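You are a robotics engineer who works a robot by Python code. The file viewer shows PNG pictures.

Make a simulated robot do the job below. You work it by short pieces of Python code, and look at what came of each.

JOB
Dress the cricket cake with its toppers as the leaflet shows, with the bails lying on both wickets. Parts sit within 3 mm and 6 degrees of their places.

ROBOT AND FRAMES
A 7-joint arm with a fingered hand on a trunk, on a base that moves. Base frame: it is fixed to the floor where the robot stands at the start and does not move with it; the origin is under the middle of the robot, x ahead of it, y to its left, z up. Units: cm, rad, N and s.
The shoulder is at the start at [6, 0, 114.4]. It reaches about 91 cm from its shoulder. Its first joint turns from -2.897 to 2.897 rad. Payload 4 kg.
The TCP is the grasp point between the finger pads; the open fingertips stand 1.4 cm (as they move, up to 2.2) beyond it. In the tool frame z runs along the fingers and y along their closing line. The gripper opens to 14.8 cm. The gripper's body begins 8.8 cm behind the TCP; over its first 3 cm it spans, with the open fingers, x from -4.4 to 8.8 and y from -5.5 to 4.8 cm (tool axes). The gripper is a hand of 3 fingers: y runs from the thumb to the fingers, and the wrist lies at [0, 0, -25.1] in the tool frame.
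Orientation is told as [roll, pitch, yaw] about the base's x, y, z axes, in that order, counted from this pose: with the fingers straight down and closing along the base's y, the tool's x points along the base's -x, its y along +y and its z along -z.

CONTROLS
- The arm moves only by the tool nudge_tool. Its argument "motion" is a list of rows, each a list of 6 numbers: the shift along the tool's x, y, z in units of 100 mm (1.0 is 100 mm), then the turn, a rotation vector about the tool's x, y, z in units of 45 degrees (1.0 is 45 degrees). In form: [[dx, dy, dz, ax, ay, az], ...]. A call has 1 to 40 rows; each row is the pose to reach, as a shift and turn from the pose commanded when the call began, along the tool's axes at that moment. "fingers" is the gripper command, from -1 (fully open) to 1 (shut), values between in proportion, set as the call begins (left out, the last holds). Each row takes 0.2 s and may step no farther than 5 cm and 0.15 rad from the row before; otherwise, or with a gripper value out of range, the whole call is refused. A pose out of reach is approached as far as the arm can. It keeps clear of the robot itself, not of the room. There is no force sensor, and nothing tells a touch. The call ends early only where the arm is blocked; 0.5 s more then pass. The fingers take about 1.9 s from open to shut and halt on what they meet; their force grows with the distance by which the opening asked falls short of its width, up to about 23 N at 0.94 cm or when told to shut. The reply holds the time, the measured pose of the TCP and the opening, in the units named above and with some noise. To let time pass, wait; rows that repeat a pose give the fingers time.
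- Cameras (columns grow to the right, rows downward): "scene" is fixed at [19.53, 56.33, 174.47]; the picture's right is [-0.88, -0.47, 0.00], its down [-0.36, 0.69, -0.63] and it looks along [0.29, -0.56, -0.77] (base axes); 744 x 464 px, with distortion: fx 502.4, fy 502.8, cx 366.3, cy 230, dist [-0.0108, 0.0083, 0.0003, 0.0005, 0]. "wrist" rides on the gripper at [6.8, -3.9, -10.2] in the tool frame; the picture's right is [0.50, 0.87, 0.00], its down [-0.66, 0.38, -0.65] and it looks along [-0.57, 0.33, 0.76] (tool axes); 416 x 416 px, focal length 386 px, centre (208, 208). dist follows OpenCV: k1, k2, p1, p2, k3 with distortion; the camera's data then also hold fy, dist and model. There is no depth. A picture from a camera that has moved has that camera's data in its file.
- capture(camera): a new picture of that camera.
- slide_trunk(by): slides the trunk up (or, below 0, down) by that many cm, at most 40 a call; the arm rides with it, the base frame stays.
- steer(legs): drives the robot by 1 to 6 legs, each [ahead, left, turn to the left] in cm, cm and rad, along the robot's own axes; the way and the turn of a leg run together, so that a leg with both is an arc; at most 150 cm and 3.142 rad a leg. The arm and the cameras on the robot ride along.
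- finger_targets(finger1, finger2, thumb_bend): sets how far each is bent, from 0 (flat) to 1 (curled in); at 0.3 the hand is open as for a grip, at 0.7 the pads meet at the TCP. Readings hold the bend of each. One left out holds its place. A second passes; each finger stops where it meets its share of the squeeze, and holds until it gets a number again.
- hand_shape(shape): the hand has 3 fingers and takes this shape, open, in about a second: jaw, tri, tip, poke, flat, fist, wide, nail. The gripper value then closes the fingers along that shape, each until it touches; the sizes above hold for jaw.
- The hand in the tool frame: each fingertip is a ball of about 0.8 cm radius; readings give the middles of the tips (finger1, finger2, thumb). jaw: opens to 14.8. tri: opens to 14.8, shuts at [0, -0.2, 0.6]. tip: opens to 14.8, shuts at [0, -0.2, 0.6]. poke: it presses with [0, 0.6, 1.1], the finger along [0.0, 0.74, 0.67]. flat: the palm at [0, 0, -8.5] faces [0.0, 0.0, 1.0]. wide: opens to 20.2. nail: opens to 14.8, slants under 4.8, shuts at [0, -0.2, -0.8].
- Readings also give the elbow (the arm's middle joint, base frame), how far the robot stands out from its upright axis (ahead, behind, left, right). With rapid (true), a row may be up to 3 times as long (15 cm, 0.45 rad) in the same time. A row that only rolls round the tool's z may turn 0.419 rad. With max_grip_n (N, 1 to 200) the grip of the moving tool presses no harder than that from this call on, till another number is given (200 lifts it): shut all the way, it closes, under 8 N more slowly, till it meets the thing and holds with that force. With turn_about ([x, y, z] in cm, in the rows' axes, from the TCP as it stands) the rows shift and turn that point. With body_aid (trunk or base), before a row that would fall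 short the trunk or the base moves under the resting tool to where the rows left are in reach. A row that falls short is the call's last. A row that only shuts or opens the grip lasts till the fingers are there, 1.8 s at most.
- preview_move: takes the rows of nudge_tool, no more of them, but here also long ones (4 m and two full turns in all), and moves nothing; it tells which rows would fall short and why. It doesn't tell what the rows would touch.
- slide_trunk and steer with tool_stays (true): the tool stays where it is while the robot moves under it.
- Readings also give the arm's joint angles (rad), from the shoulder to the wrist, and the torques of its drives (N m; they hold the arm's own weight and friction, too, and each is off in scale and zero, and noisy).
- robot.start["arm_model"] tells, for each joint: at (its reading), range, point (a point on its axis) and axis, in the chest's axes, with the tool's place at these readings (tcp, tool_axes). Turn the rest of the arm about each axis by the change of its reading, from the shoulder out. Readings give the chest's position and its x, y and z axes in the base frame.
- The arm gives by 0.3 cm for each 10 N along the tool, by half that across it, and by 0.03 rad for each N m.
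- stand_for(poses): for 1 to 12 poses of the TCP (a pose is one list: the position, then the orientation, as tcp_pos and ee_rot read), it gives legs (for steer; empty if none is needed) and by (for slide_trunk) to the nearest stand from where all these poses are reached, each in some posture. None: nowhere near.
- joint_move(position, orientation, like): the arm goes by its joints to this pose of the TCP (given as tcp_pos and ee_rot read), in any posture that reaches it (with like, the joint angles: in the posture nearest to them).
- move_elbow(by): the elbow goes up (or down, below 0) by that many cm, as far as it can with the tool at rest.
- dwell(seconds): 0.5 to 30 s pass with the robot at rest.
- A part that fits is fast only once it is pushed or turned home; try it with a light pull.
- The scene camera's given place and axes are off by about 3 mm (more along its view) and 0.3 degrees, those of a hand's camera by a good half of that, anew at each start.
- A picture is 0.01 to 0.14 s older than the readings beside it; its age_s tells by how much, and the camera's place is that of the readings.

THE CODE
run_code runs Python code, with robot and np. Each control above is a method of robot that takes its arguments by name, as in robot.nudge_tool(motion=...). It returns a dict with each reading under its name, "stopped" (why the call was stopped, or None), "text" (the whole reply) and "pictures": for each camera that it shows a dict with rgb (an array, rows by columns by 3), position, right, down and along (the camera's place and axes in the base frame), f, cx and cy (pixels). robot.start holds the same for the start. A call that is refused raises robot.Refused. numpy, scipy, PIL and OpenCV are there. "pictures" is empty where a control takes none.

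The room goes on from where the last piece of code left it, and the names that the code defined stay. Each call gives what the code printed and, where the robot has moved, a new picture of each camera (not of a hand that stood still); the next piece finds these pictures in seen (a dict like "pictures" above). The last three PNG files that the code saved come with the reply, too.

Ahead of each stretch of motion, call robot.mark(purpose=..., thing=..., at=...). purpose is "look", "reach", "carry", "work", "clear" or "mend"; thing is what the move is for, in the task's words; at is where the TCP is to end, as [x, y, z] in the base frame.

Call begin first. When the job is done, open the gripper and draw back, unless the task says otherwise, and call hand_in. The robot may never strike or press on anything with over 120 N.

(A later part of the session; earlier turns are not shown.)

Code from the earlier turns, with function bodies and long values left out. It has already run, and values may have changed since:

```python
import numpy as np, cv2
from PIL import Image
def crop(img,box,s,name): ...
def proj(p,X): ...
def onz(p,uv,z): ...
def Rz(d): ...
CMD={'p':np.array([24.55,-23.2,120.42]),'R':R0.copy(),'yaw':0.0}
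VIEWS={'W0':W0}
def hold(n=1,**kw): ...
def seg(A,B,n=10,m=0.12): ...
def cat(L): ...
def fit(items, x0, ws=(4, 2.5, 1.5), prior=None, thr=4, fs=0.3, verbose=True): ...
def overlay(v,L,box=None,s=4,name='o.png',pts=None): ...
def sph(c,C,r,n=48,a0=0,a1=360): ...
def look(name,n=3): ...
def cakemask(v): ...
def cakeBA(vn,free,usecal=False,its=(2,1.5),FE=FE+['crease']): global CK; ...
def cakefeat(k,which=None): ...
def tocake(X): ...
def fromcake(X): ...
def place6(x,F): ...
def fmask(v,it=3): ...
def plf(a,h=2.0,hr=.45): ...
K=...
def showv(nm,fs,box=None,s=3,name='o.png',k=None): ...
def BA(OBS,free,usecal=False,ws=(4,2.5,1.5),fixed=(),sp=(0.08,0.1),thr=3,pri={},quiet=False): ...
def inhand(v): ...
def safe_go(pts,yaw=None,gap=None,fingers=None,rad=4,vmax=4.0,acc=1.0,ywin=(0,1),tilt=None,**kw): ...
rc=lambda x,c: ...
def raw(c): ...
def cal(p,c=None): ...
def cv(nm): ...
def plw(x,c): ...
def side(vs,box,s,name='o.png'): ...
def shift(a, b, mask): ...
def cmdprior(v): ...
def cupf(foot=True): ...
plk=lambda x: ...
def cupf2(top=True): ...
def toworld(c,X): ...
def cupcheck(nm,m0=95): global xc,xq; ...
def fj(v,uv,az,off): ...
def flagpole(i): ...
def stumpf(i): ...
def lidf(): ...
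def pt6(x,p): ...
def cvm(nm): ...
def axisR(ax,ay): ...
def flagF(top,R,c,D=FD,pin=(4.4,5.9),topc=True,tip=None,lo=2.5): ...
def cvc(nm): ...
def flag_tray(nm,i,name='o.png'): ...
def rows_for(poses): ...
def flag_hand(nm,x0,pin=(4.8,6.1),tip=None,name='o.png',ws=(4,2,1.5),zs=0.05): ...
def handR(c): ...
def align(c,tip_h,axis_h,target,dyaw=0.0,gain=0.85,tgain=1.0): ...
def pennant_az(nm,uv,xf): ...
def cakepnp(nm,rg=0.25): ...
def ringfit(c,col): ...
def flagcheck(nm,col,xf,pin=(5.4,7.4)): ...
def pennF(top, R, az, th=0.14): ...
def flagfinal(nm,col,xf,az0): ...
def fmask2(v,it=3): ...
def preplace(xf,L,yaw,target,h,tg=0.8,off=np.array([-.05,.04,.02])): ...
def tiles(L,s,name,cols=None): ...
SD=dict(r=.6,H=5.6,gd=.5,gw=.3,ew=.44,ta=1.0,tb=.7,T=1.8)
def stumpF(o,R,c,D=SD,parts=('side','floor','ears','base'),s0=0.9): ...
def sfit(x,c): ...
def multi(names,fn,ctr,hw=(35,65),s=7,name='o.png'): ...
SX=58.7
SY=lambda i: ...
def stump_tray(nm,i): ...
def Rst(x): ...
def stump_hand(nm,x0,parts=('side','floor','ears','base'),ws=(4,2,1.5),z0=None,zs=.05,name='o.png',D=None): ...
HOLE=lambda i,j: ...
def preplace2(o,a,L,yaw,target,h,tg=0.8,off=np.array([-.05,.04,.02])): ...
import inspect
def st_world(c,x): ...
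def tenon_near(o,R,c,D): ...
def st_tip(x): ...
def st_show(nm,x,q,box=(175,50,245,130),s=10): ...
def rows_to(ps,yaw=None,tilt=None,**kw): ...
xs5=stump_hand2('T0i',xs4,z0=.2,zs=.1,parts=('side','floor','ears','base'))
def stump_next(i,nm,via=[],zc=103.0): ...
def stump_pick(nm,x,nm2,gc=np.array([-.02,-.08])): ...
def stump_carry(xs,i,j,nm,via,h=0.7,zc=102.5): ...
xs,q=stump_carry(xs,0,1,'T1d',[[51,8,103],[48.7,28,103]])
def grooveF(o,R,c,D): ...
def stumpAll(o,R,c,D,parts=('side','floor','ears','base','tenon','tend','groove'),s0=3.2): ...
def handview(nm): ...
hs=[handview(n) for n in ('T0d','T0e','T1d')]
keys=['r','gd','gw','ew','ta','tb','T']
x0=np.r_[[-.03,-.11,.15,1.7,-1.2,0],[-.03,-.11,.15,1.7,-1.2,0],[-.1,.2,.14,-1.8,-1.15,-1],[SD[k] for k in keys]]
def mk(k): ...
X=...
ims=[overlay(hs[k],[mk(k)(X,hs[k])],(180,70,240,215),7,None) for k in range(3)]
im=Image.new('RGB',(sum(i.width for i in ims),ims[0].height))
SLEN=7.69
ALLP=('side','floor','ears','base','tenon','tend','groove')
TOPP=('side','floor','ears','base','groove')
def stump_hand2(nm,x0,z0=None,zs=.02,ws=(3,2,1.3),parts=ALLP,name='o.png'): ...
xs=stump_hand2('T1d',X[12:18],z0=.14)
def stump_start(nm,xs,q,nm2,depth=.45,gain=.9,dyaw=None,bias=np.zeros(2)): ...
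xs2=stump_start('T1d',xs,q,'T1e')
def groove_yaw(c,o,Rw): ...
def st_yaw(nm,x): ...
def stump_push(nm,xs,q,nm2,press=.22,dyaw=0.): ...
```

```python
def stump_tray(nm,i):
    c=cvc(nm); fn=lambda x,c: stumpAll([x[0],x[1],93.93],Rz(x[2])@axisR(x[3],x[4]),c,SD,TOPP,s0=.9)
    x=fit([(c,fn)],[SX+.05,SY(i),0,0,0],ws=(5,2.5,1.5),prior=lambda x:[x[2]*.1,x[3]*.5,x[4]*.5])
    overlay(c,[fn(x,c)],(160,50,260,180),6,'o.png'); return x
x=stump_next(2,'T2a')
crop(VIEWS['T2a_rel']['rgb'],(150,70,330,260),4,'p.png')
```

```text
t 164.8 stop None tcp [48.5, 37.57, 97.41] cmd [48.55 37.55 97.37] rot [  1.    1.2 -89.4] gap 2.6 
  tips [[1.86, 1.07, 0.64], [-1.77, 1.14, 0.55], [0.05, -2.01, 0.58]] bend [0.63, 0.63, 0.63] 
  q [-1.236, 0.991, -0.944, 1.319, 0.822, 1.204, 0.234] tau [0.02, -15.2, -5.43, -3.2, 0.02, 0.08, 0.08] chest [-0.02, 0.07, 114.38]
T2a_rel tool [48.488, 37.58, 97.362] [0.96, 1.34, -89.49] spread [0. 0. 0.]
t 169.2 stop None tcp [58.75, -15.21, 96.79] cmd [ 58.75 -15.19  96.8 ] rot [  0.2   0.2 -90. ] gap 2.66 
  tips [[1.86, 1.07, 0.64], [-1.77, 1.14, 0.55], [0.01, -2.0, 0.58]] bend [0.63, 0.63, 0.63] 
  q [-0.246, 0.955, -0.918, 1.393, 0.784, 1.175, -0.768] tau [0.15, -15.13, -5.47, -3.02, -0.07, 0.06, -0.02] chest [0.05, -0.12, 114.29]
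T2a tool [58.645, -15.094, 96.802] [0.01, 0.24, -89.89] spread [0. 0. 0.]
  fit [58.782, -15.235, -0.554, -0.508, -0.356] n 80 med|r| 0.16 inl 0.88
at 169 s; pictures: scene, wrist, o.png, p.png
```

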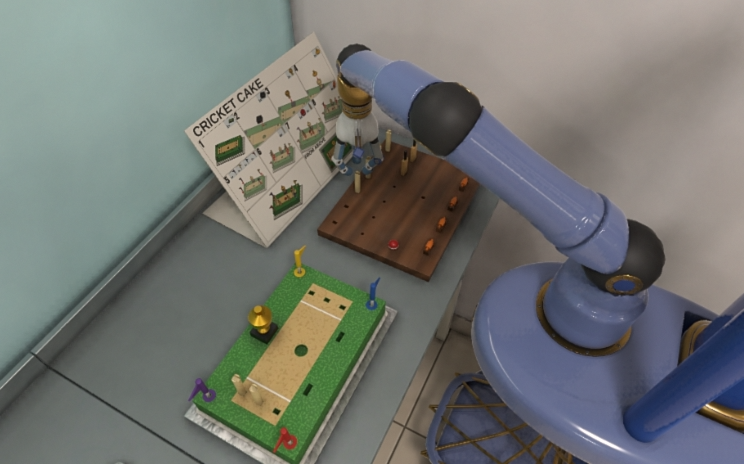

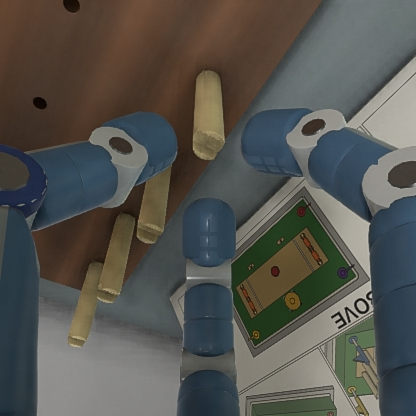

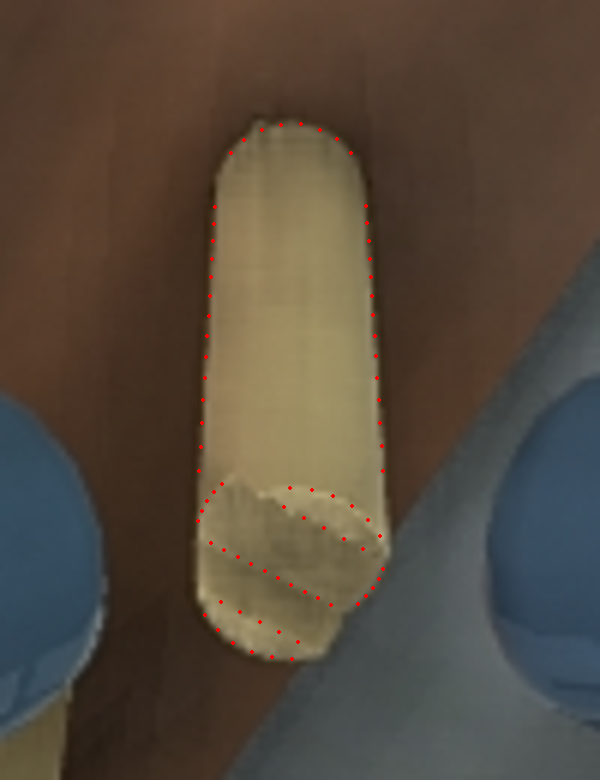

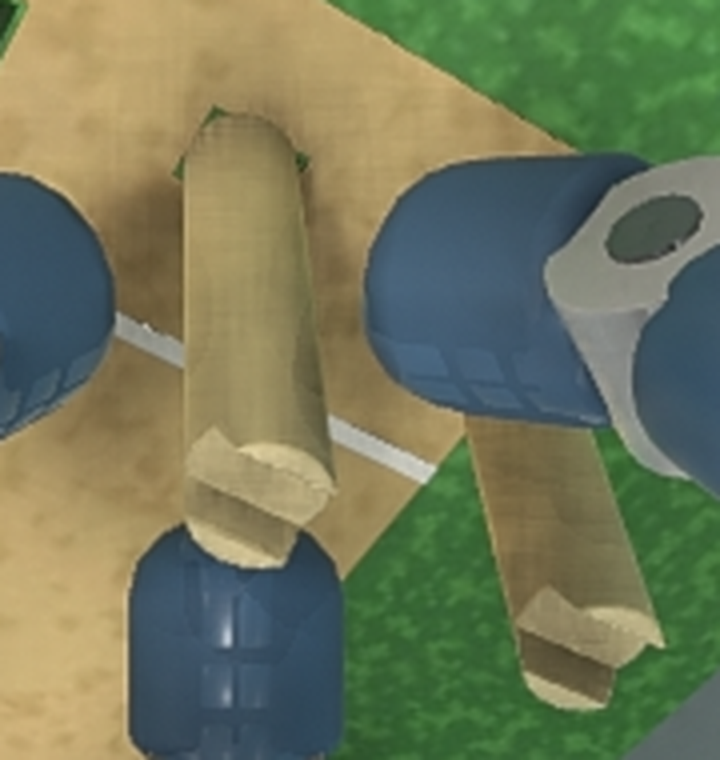

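```python
def stump_pick(nm,x,nm2,gc=np.array([-.03,.03])):
    c=cvc(nm); g=(Rz(-90)@np.r_[gc,0])[:2]
    d=np.array(x[:2])-c['tp'][:2]-g
    t=np.r_[CMD['p'][:2]+d,93.85]; print('  d',np.round(d,3))
    robot.mark(purpose='reach',thing='stump',at=[float(v) for v in t])
    safe_go([t]); hold(1,fingers=1.0,max_grip_n=12); look(nm2)
    return stump_hand2(nm2,[-.03,.03,.13,0,0,0],z0=.13,zs=.04,ws=(5,3,2,1.3),parts=TOPP,name='q.png')
def stump_carry(xs,i,j,nm,via,h=0.7,zc=102.5):
    q=HOLE(i,j); q[2]=K['cz']; yaw=-90-0.3*np.clip(xs[5],-3,3)
    t,tilt=preplace2(np.array(xs[:3]),Rst(xs)[:,2],SLEN,yaw,q,h,off=np.array([-.07,.05,.03]))
    p=CMD['p'].copy()
    robot.mark(purpose='carry',thing='stump',at=[float(t[0]),float(t[1]),97.5])
    pts=[[p[0],p[1],zc]]+via+[[t[0],t[1],zc+.3],t]
    safe_go(pts,yaw=yaw,tilt=tilt,rad=3.0,ywin=(0.25,0.85))
    look(nm); cakepnp(nm); x0=np.array(xs); x0[5]=0
    x=stump_hand2(nm,x0,z0=xs[2],zs=.03,ws=(4,2,1.3)); st_show(nm,x,q); st_yaw(nm,x); return x,q
xs=stump_pick('T2a',x,'T2c')
assert np.abs(xs[:2]).max()<.35 and np.abs(xs[3:5]).max()<4
xs,q=stump_carry(xs,-1,1,'T2d',[[50.5,8,103],[46,28,103]])
```

```text
d [ 0.   -0.07]
t 170.5 stop None tcp [58.85, -15.36, 93.89] cmd [ 58.75 -15.27  93.85] rot [  0.3   0.1 -90. ] gap 2.66 
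  tips [[1.86, 1.07, 0.64], [-1.77, 1.14, 0.55], [0.01, -2.0, 0.58]] bend [0.63, 0.63, 0.63] 
  q [-0.243, 1.007, -0.909, 1.408, 0.833, 1.131, -0.798] tau [0.21, -14.59, -5.46, -3.02, -0.13, 0.18, 0.14] chest [0.04, -0.11, 114.33]
t 172.0 stop None tcp [58.85, -15.36, 93.89] cmd [ 58.75 -15.27  93.85] rot [  0.3   0.1 -90. ] gap 0.95 
  tips [[0.97, 0.61, 0.58], [-1.01, 0.5, 0.47], [0.0, -1.18, 0.54]] bend [0.68, 0.69, 0.67] 
  q [-0.243, 1.007, -0.909, 1.408, 0.833, 1.131, -0.798] tau [-0.01, -15.23, -5.48, -3.24, -0.02, 0.09, 0.06] chest [0.05, -0.11, 114.33]
T2c tool [58.679, -15.155, 93.899] [0.09, 0.15, -89.8] spread [0. 0. 0.]
  fit [0.0, -0.012, 0.128, 0.483, -0.155, -1.047] n 69 med|r| 0.1 inl 0.99
t 176.5 stop None tcp [45.12, 37.48, 100.28] cmd [ 45.27  37.64 100.31] rot [  0.3   0.1 -90. ] gap 0.94 
  tips [[1.1, 0.52, 0.49], [-1.01, 0.5, 0.47], [0.01, -1.16, 0.52]] bend [0.68, 0.69, 0.67] 
  q [-1.335, 0.922, -1.0, 1.393, 0.785, 1.246, 0.272] tau [0.3, -14.22, -5.13, -2.99, 0.14, 0.04, 0.02] chest [0.04, -0.09, 114.33]
T2d tool [45.269, 37.669, 100.215] [0.13, 0.11, -89.94] spread [0. 0. 0.]
  pnp [-0.125, -0.069, 0.103, 0.049, -0.145, 0.116] n 204 med 0.14 inl 0.94
  tool [ 45.15  37.6  100.32] minus cmd [-0.13 -0.04  0.01]
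  fit [-0.015, 0.02, 0.128, 0.429, -0.146, -1.436] n 100 med|r| 0.19 inl 0.81
  tenon end - hole [ 0.   -0.06  0.68] lean [-0.7  -0.02] yaw -1.26
  groove yaw -0.93 score 0.74
at 176 s; pictures: scene, wrist, q.png, o.png, p.png
```

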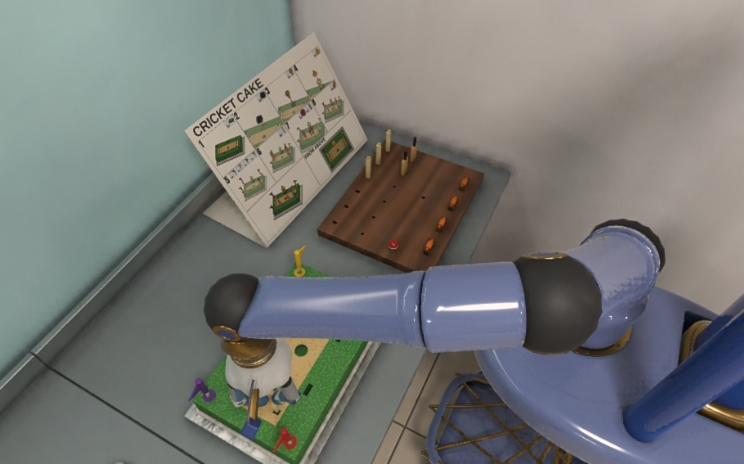

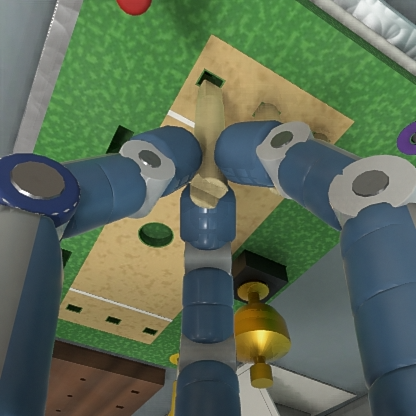

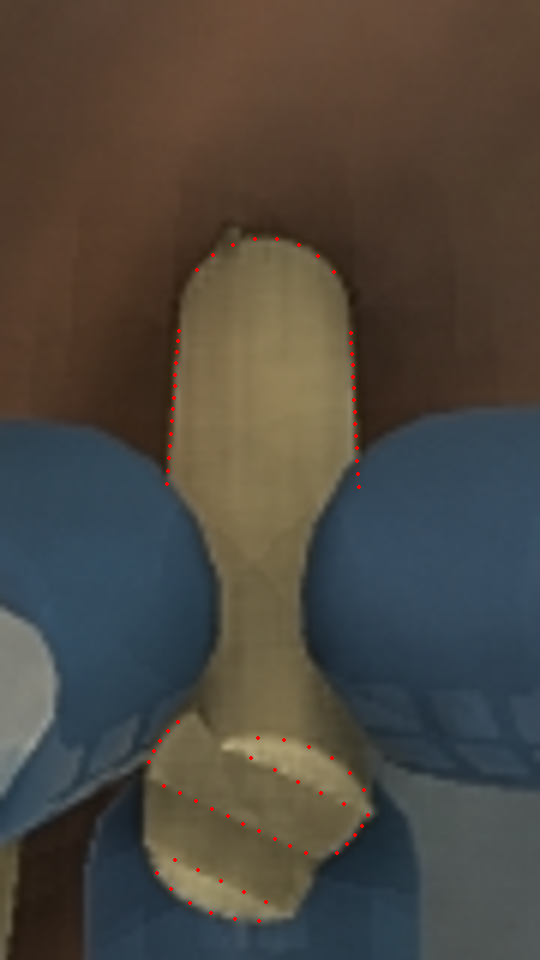

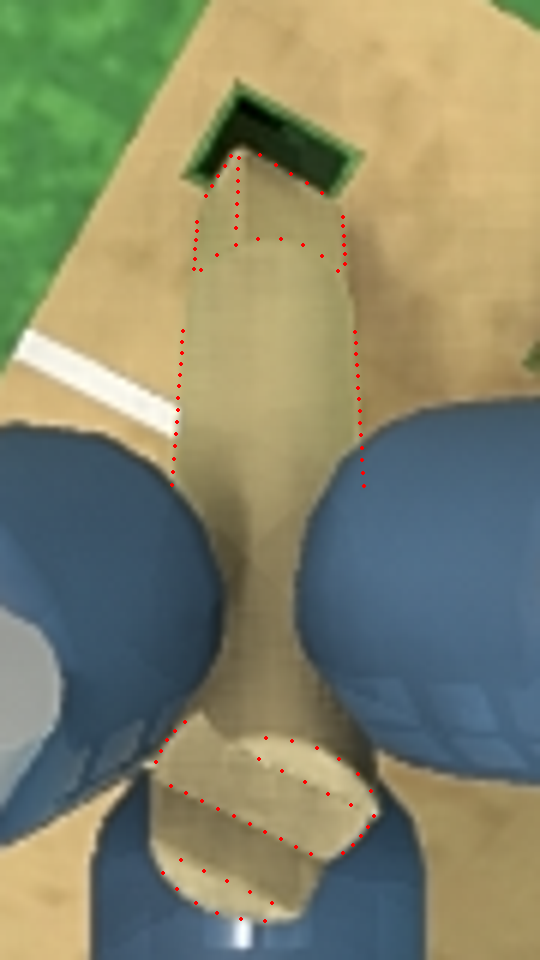

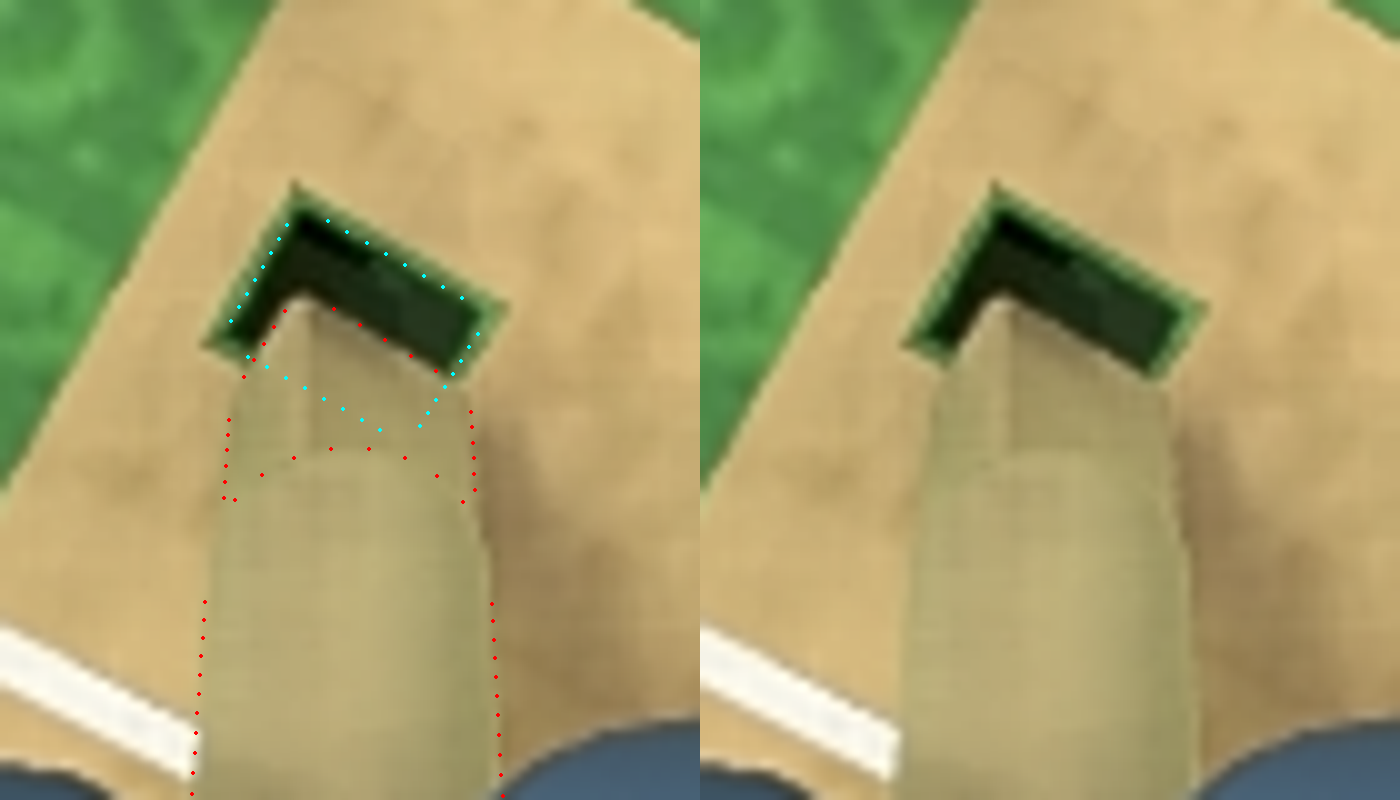

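```python
def stump_insert(nm,xs,q,nm2,nm3):
    x2=stump_start(nm,xs,q,nm2); c=cv(nm2); lag=c['tp'][2]-CMD['p'][2]
    o,Rw=st_world(c,x2); e=(o-Rw[:,2]*SLEN)-q
    ok=lag<.14 and x2[2]-xs[2]<.08 and np.abs(np.array(x2[3:5])-xs[3:5]).max()<1.5 and np.abs(e[:2]).max()<.1
    print('  entered:',ok,'lag',round(lag,2)); Image.open('p.png').save('q.png')
    if not ok: return x2
    x2[5]=xs[5]
    return stump_push(nm2,x2,q,nm3)
xs3=stump_insert('T2d',xs,q,'T2e','T2f')
```

```text
tip [-3.4  10.94  0.68] err [-0.    0.06 -0.68] lean [-0.  0.  0.] dyaw 0.0
t 178.0 stop None tcp [45.23, 37.56, 99.13] cmd [45.27 37.7  99.18] rot [  0.3   0.1 -90. ] gap 0.94 
  tips [[1.1, 0.52, 0.49], [-1.01, 0.5, 0.47], [0.01, -1.16, 0.52]] bend [0.68, 0.69, 0.67] 
  q [-1.33, 0.935, -0.986, 1.4, 0.794, 1.225, 0.267] tau [-0.33, -14.96, -5.57, -3.24, 0.0, 0.09, 0.06] chest [0.04, -0.1, 114.33]
T2e tool [45.269, 37.768, 99.269] [0.14, 0.17, -89.96] spread [0. 0. 0.]
  pnp [-0.101, -0.071, -0.038, 0.028, -0.084, 0.143] n 195 med 0.12 inl 0.94
  tool [45.17 37.7  99.23] minus cmd [-0.1   0.    0.05]
  fit [-0.018, 0.023, 0.124, 0.379, -0.509, -1.985] n 89 med|r| 0.16 inl 0.88
  tenon end - hole [ 0.01  0.   -0.41] lean [-0.6   0.31] yaw -1.8
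  entered: True lag 0.05
t 179.1 stop None tcp [45.45, 37.7, 97.5] cmd [45.33 37.66 97.34] rot [  0.3   0.1 -90. ] gap 0.94 
  tips [[0.99, 0.59, 0.51], [-1.01, 0.5, 0.47], [0.01, -1.16, 0.52]] bend [0.68, 0.69, 0.67] 
  q [-1.321, 0.955, -0.965, 1.412, 0.806, 1.19, 0.258] tau [0.24, -13.64, -4.39, -2.49, 0.03, 0.04, 0.06] chest [0.01, -0.12, 114.34]
T2f tool [45.189, 37.761, 97.545] [0.25, 0.19, -89.96] spread [0. 0. 0.]
  pnp [0.069, -0.073, -0.012, -0.0, -0.069, 0.135] n 180 med 0.14 inl 0.96
  tool [45.26 37.69 97.53] minus cmd [-0.07  0.03  0.19]
  fit [-0.028, 0.031, 0.174, -0.051, -1.042, -1.315] n 69 med|r| 0.14 inl 0.87
  tenon end - hole [ 0.07 -0.07 -2.06] lean [-0.27  0.85] yaw -1.15
  groove yaw -1.31 score 0.94
at 179 s; pictures: scene, wrist, q.png, o.png, p.png
```

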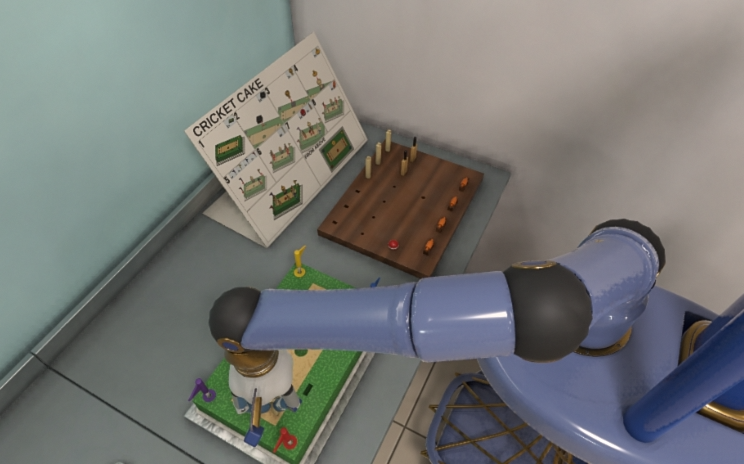

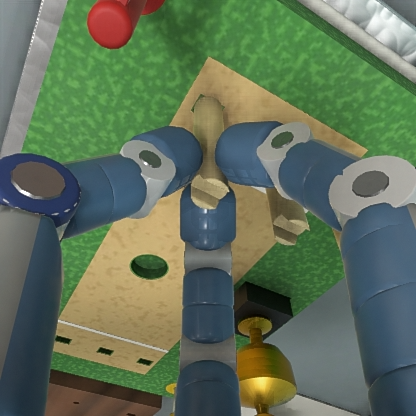

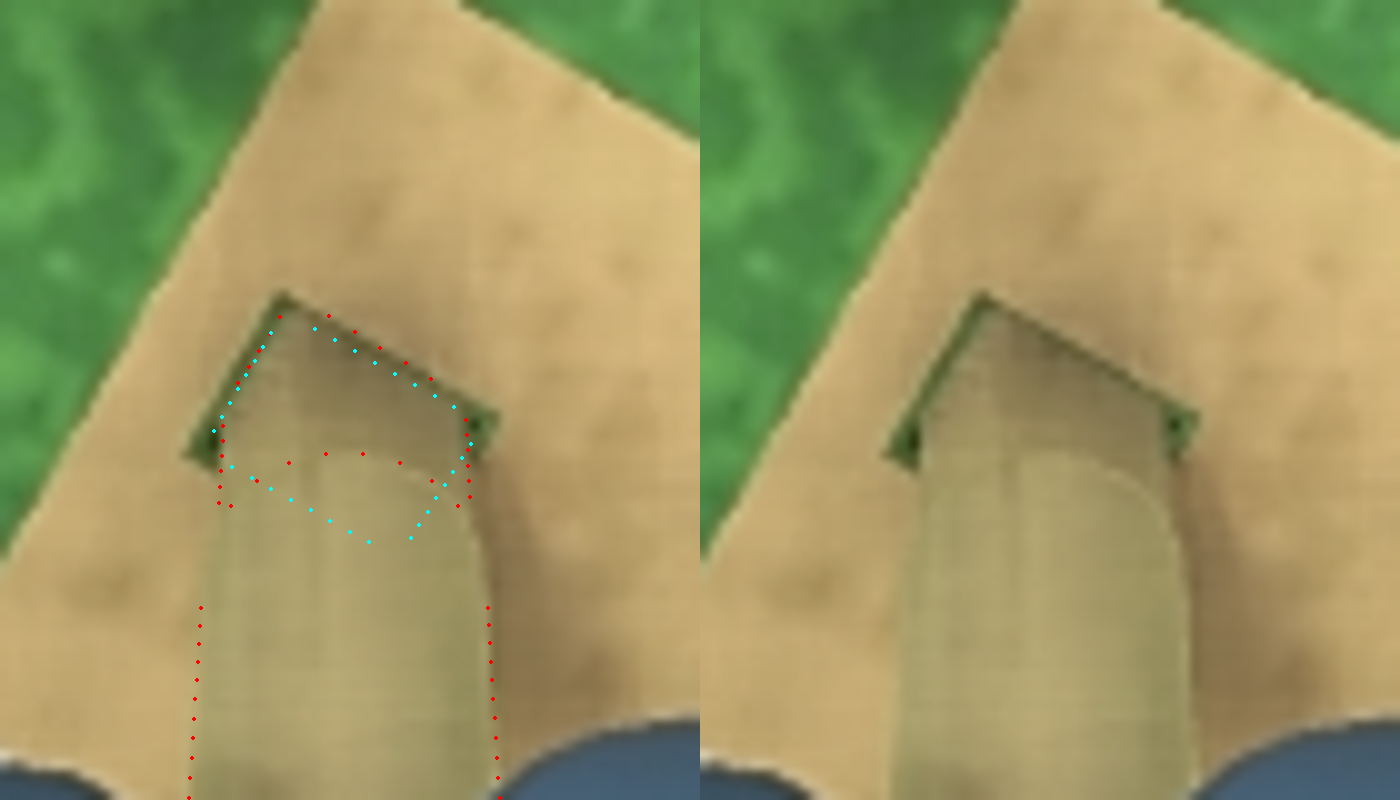

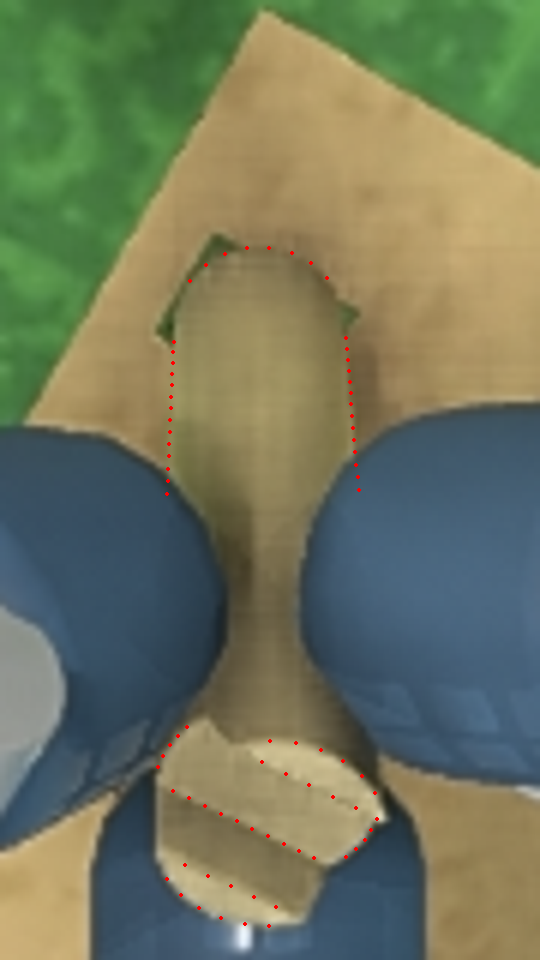

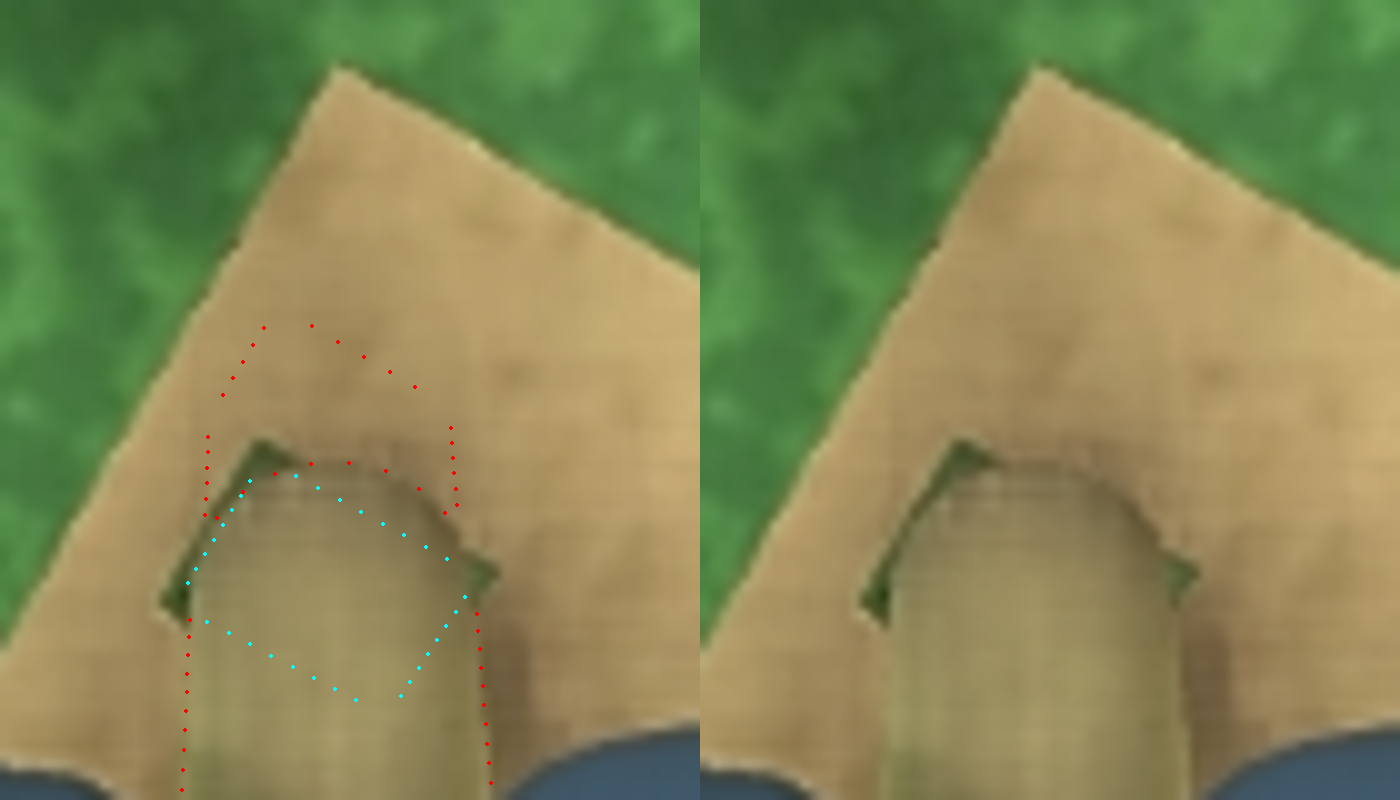

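```python
x=stump_next(3,'T3a')
crop(VIEWS['T3a_rel']['rgb'],(150,70,400,300),4,'p.png')
crop(VIEWS['T3a']['rgb'],(200,120,416,416),4,'q.png')
```

```text
t 180.3 stop None tcp [45.36, 37.71, 97.28] cmd [45.33 37.66 97.34] rot [  0.3   0.1 -90. ] gap 2.63 
  tips [[1.84, 0.94, 0.54], [-1.78, 0.97, 0.57], [-0.04, -2.06, 0.69]] bend [0.63, 0.63, 0.63] 
  q [-1.321, 0.956, -0.963, 1.414, 0.808, 1.189, 0.258] tau [-0.15, -14.66, -5.46, -2.96, -0.04, 0.11, 0.05] chest [0.04, -0.1, 114.33]
T3a_rel tool [45.296, 37.744, 97.398] [0.04, 0.21, -89.84] spread [0. 0. 0.]
t 184.8 stop None tcp [58.7, -20.65, 96.64] cmd [ 58.75 -20.59  96.8 ] rot [  0.2   0.2 -90. ] gap 2.63 
  tips [[1.84, 0.94, 0.54], [-1.78, 0.97, 0.57], [0.01, -2.02, 0.58]] bend [0.63, 0.63, 0.63] 
  q [-0.12, 1.005, -0.922, 1.293, 0.803, 1.218, -0.836] tau [-0.34, -15.77, -5.33, -2.79, -0.02, 0.03, 0.07] chest [0.05, -0.0, 114.29]
T3a tool [58.721, -20.535, 96.676] [0.13, 0.2, -89.92] spread [0. 0. 0.]
  fit [58.769, -20.66, 1.157, -0.322, -0.28] n 81 med|r| 0.16 inl 0.88
at 185 s; pictures: scene, wrist, o.png, p.png, q.png
```

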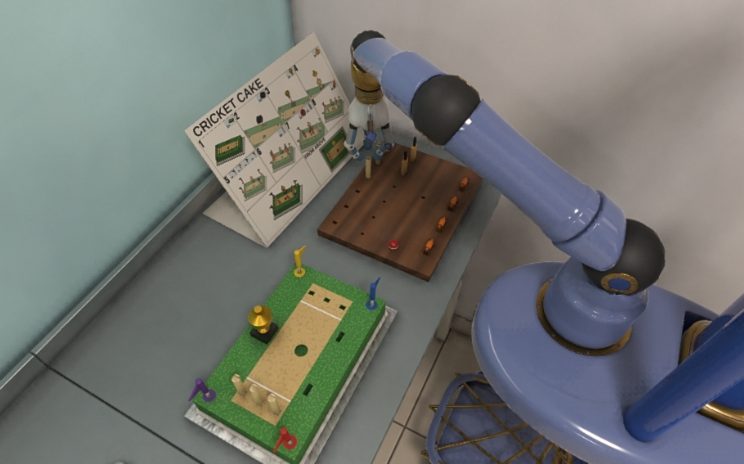

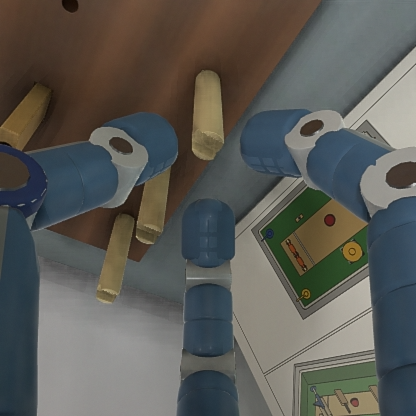

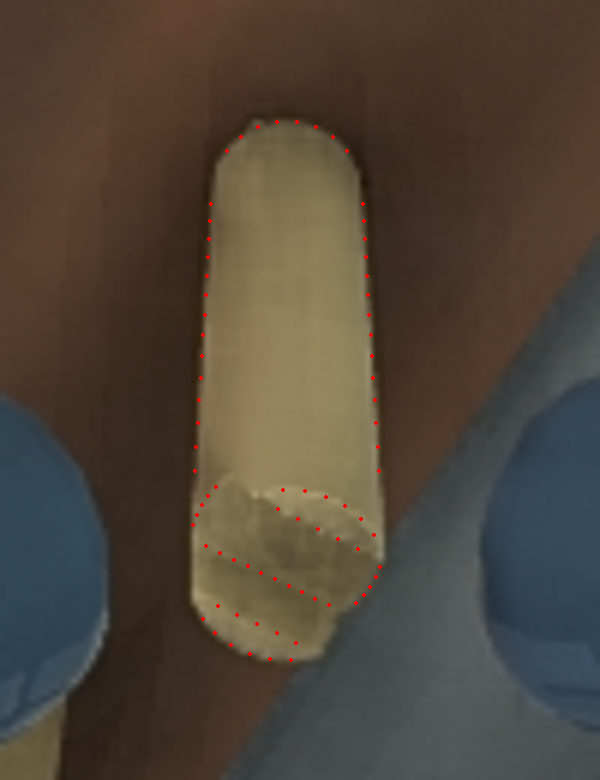

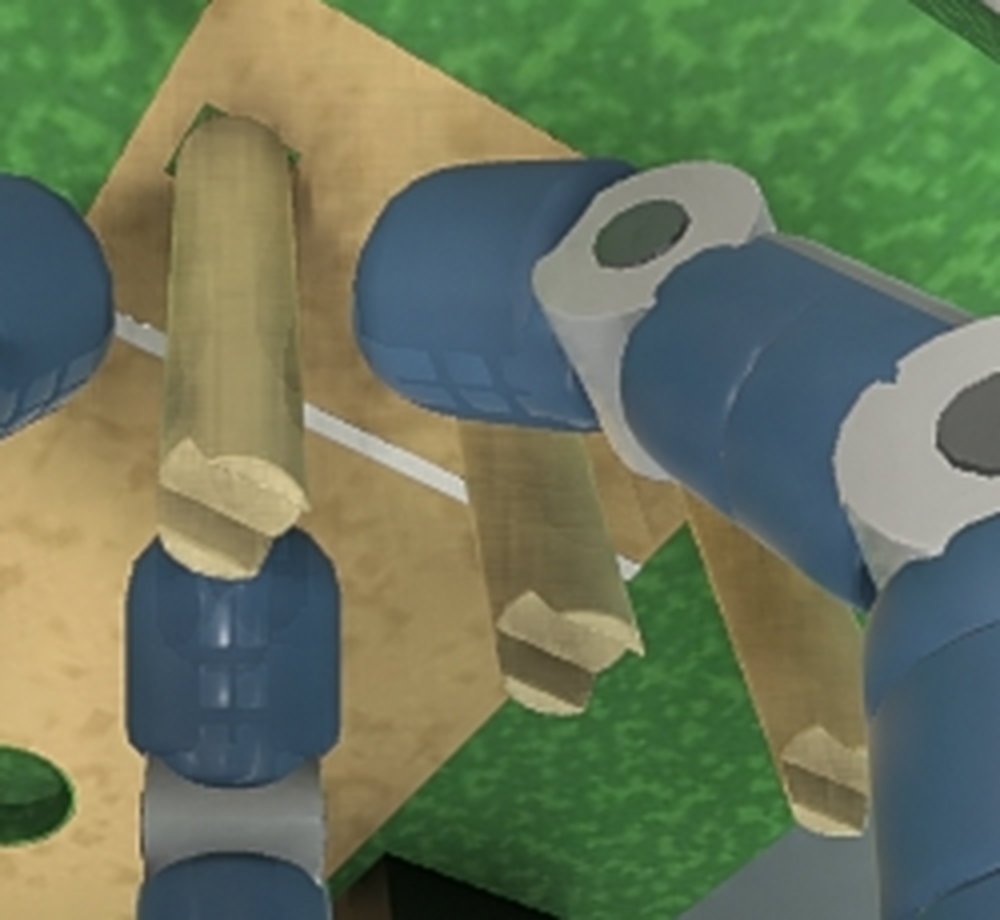

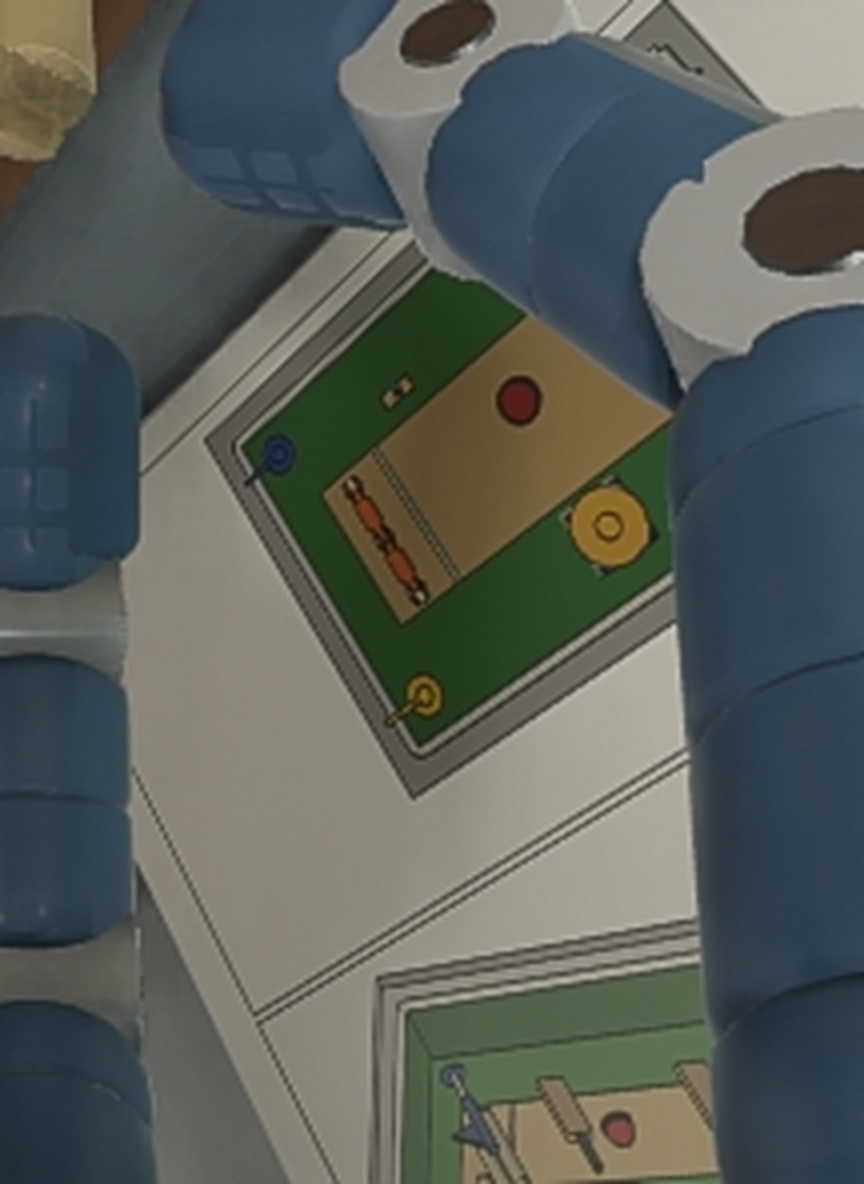

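```python
xs=stump_pick('T3a',x,'T3c')
assert np.abs(xs[:2]).max()<.35 and np.abs(xs[3:5]).max()<4
xs,q=stump_carry(xs,1,-1,'T3d',[])
```

```text
d [-0.01 -0.1 ]
t 186.0 stop None tcp [58.86, -20.72, 93.91] cmd [ 58.74 -20.69  93.85] rot [  0.2   0.1 -90. ] gap 2.63 
  tips [[1.84, 0.94, 0.54], [-1.78, 0.97, 0.57], [0.01, -2.02, 0.58]] bend [0.63, 0.63, 0.63] 
  q [-0.108, 1.042, -0.888, 1.307, 0.822, 1.164, -0.848] tau [-0.24, -16.01, -5.41, -2.68, -0.01, 0.05, 0.04] chest [0.06, -0.0, 114.29]
t 187.4 stop None tcp [58.85, -20.72, 93.94] cmd [ 58.74 -20.69  93.85] rot [  0.3   0.1 -90. ] gap 1.01 
  tips [[0.88, 0.48, 0.51], [-1.05, 0.55, 0.47], [0.0, -1.13, 0.46]] bend [0.69, 0.68, 0.67] 
  q [-0.108, 1.042, -0.888, 1.309, 0.822, 1.164, -0.848] tau [-0.15, -15.56, -5.31, -2.95, -0.07, 0.1, 0.05] chest [0.04, -0.0, 114.29]
T3c tool [58.666, -20.455, 93.646] [0.09, 0.17, -90.01] spread [0. 0. 0.]
  fit [0.118, -0.043, 0.142, 0.057, 0.555, -0.882] n 72 med|r| 0.12 inl 0.97
t 191.1 stop None tcp [52.15, 15.67, 100.32] cmd [ 52.2   15.68 100.3 ] rot [  0.3   0.1 -90. ] gap 1.0 
  tips [[0.88, 0.48, 0.51], [-1.09, 0.47, 0.5], [0.0, -1.13, 0.46]] bend [0.69, 0.68, 0.67] 
  q [-1.019, 0.792, -1.037, 1.658, 0.745, 1.133, -0.225] tau [0.18, -12.25, -4.96, -3.28, 0.09, 0.02, 0.0] chest [0.0, 0.05, 114.15]
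T3d tool [52.109, 15.656, 100.398] [0.12, 0.26, -89.94] spread [0. 0. 0.]
  pnp [0.107, 0.044, -0.014, -0.053, 0.18, 0.028] n 67 med 0.11 inl 0.9
  tool [ 52.22  15.7  100.38] minus cmd [0.01 0.02 0.09]
  fit [0.146, -0.056, 0.145, 1.189, 0.907, -10.563] n 96 med|r| 0.15 inl 0.84
  tenon end - hole [0.21 0.02 0.76] lean [-1.13 -1.11] yaw -10.49
  groove yaw -9.69 score 0.3
at 191 s; pictures: scene, wrist, q.png, o.png, p.png
```

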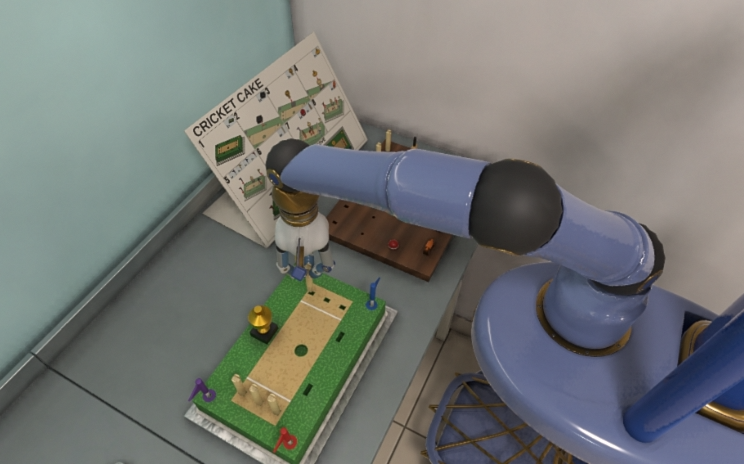

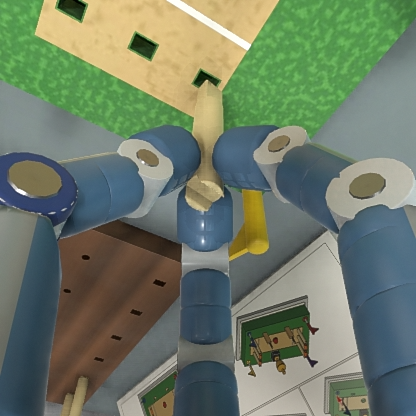

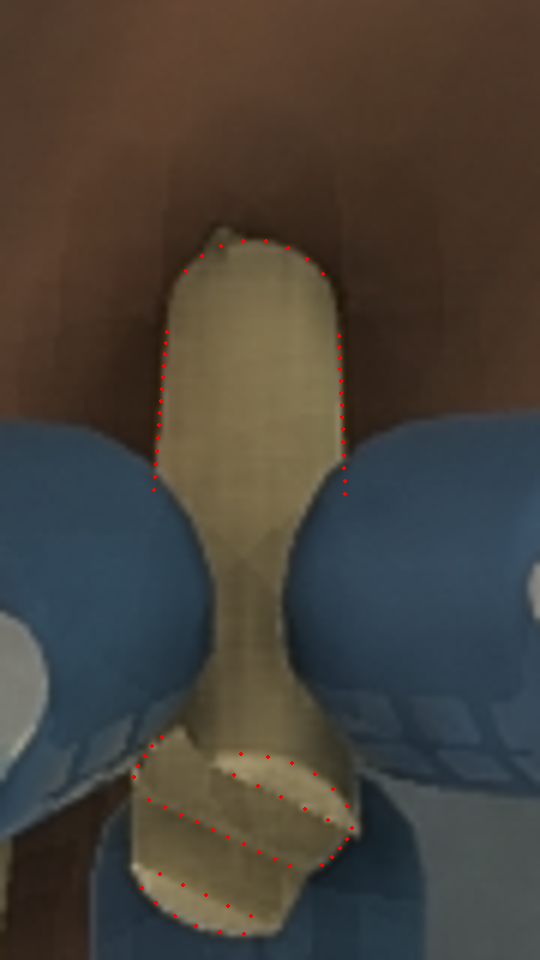

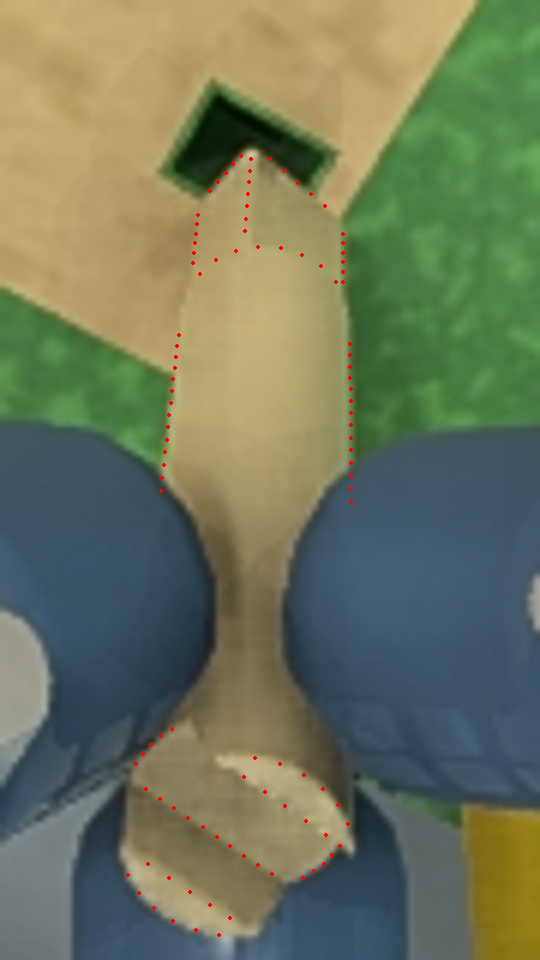

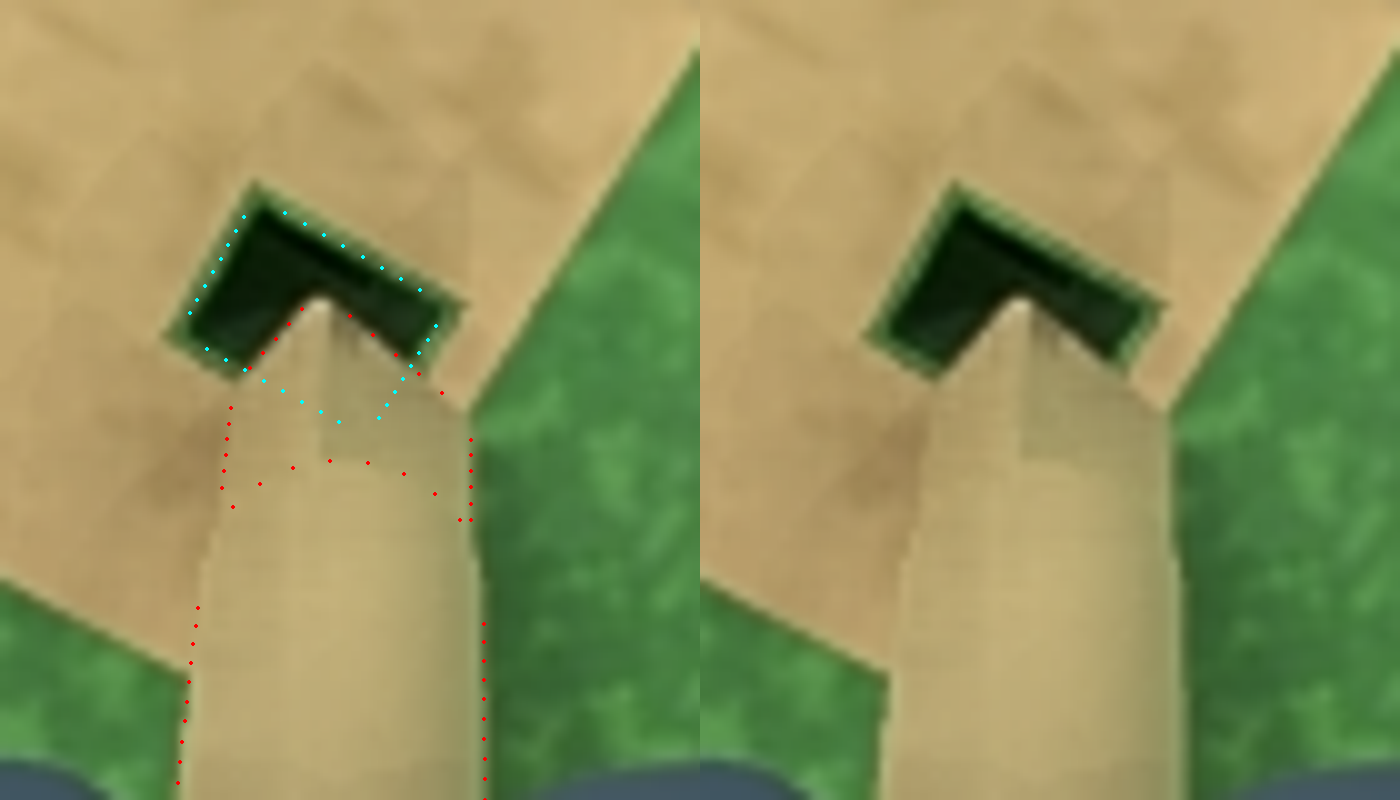

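```python
c=cv('T3d')
crop(c['rgb'],(215,170,300,270),9,'p.png')
def flagtop(c,x0):
    fn=lambda x,c: sph(c,np.array([x[0],x[1],x0[2]]),.52,16) 
    return fn
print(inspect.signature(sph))
for z in (97.9,98.1,98.3): print(z,np.round(onz(c,[256.5,243],z),2) if True else None)
print(np.round(proj(c,np.array([[56.7,12.7,98.1],[56.7,12.7,92.1]])),1))
```

```text
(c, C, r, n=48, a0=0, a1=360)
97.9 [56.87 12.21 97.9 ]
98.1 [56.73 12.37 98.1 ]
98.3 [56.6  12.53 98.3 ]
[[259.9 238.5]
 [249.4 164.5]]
at 191 s; pictures: p.png
```

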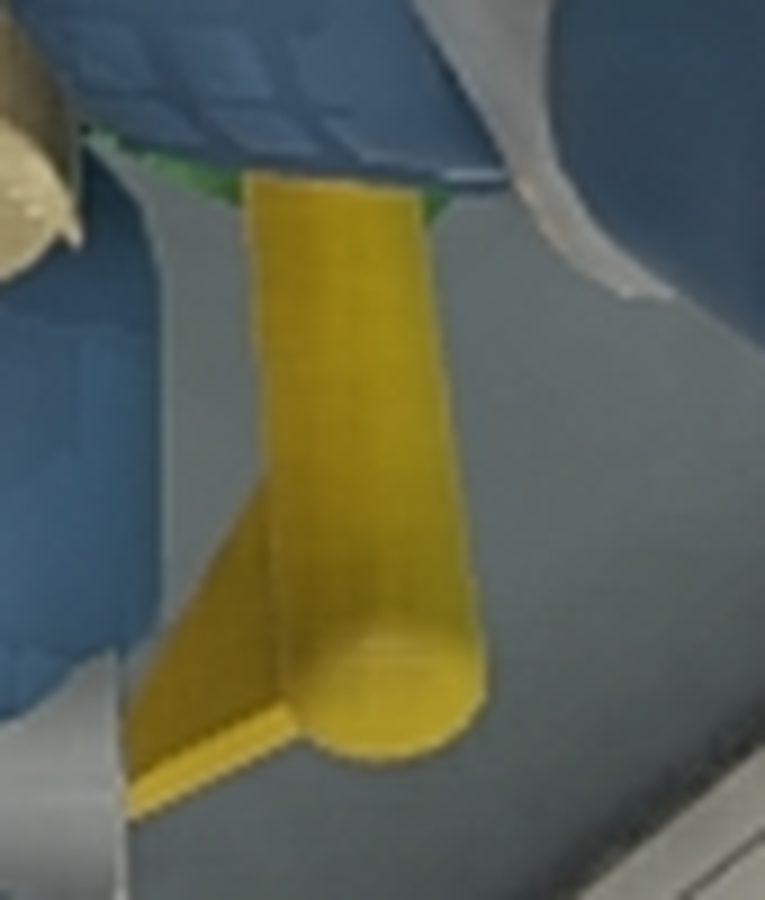

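```python
tip,a=st_tip(xs)
p,yaw,tilt=align(c,tip,a,[q[0],q[1],K['cz']+.42],dyaw=9.5,gain=0.95,tgain=0.8)
robot.mark(purpose='carry',thing='stump',at=[float(p[0]),float(p[1]),97.5])
r=safe_go([p],yaw=yaw,tilt=tilt)
look('T3e'); cakepnp('T3e'); xs=stump_hand2('T3e',xs,zs=.03); st_show('T3e',xs,q); st_yaw2=None
def st_yaw(nm,x):
    c=dict(cv(nm)); c.pop('mask',None); o,Rw=st_world(c,np.array(x)); y,s=groove_yaw(c,o,Rw); print('  groove yaw',round(y,2),'score',round(s,2)); return y
st_yaw('T3e',xs)
```

```text
tip [  3.61 -10.98   0.76] err [-0.21 -0.02 -0.34] lean [-0.89  0.9   0.  ] dyaw 9.5
t 191.9 stop None tcp [52.18, 15.74, 99.84] cmd [52.12 15.77 99.95] rot [ -0.9  -0.3 -80.3] gap 0.99 
  tips [[0.88, 0.48, 0.51], [-1.09, 0.47, 0.5], [0.0, -1.13, 0.46]] bend [0.69, 0.68, 0.67] 
  q [-0.993, 0.785, -0.991, 1.642, 0.703, 1.131, -0.358] tau [0.15, -12.56, -4.63, -3.44, -0.05, 0.2, 0.09] chest [-0.01, 0.04, 114.15]
T3e tool [52.112, 15.784, 99.874] [-1.01, -0.35, -80.32] spread [0. 0. 0.]
  pnp [-0.005, -0.012, 0.108, -0.057, 0.07, 0.075] n 69 med 0.09 inl 0.9
  tool [52.11 15.77 99.98] minus cmd [-0.01  0.01  0.03]
  fit [0.126, -0.063, 0.145, 1.074, 0.609, -9.672] n 95 med|r| 0.15 inl 0.82
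  tenon end - hole [-0.04 -0.02  0.36] lean [ 0.05 -0.21] yaw 0.07
  groove yaw 0.65 score 0.42
at 192 s; pictures: scene, wrist, o.png, p.png
```

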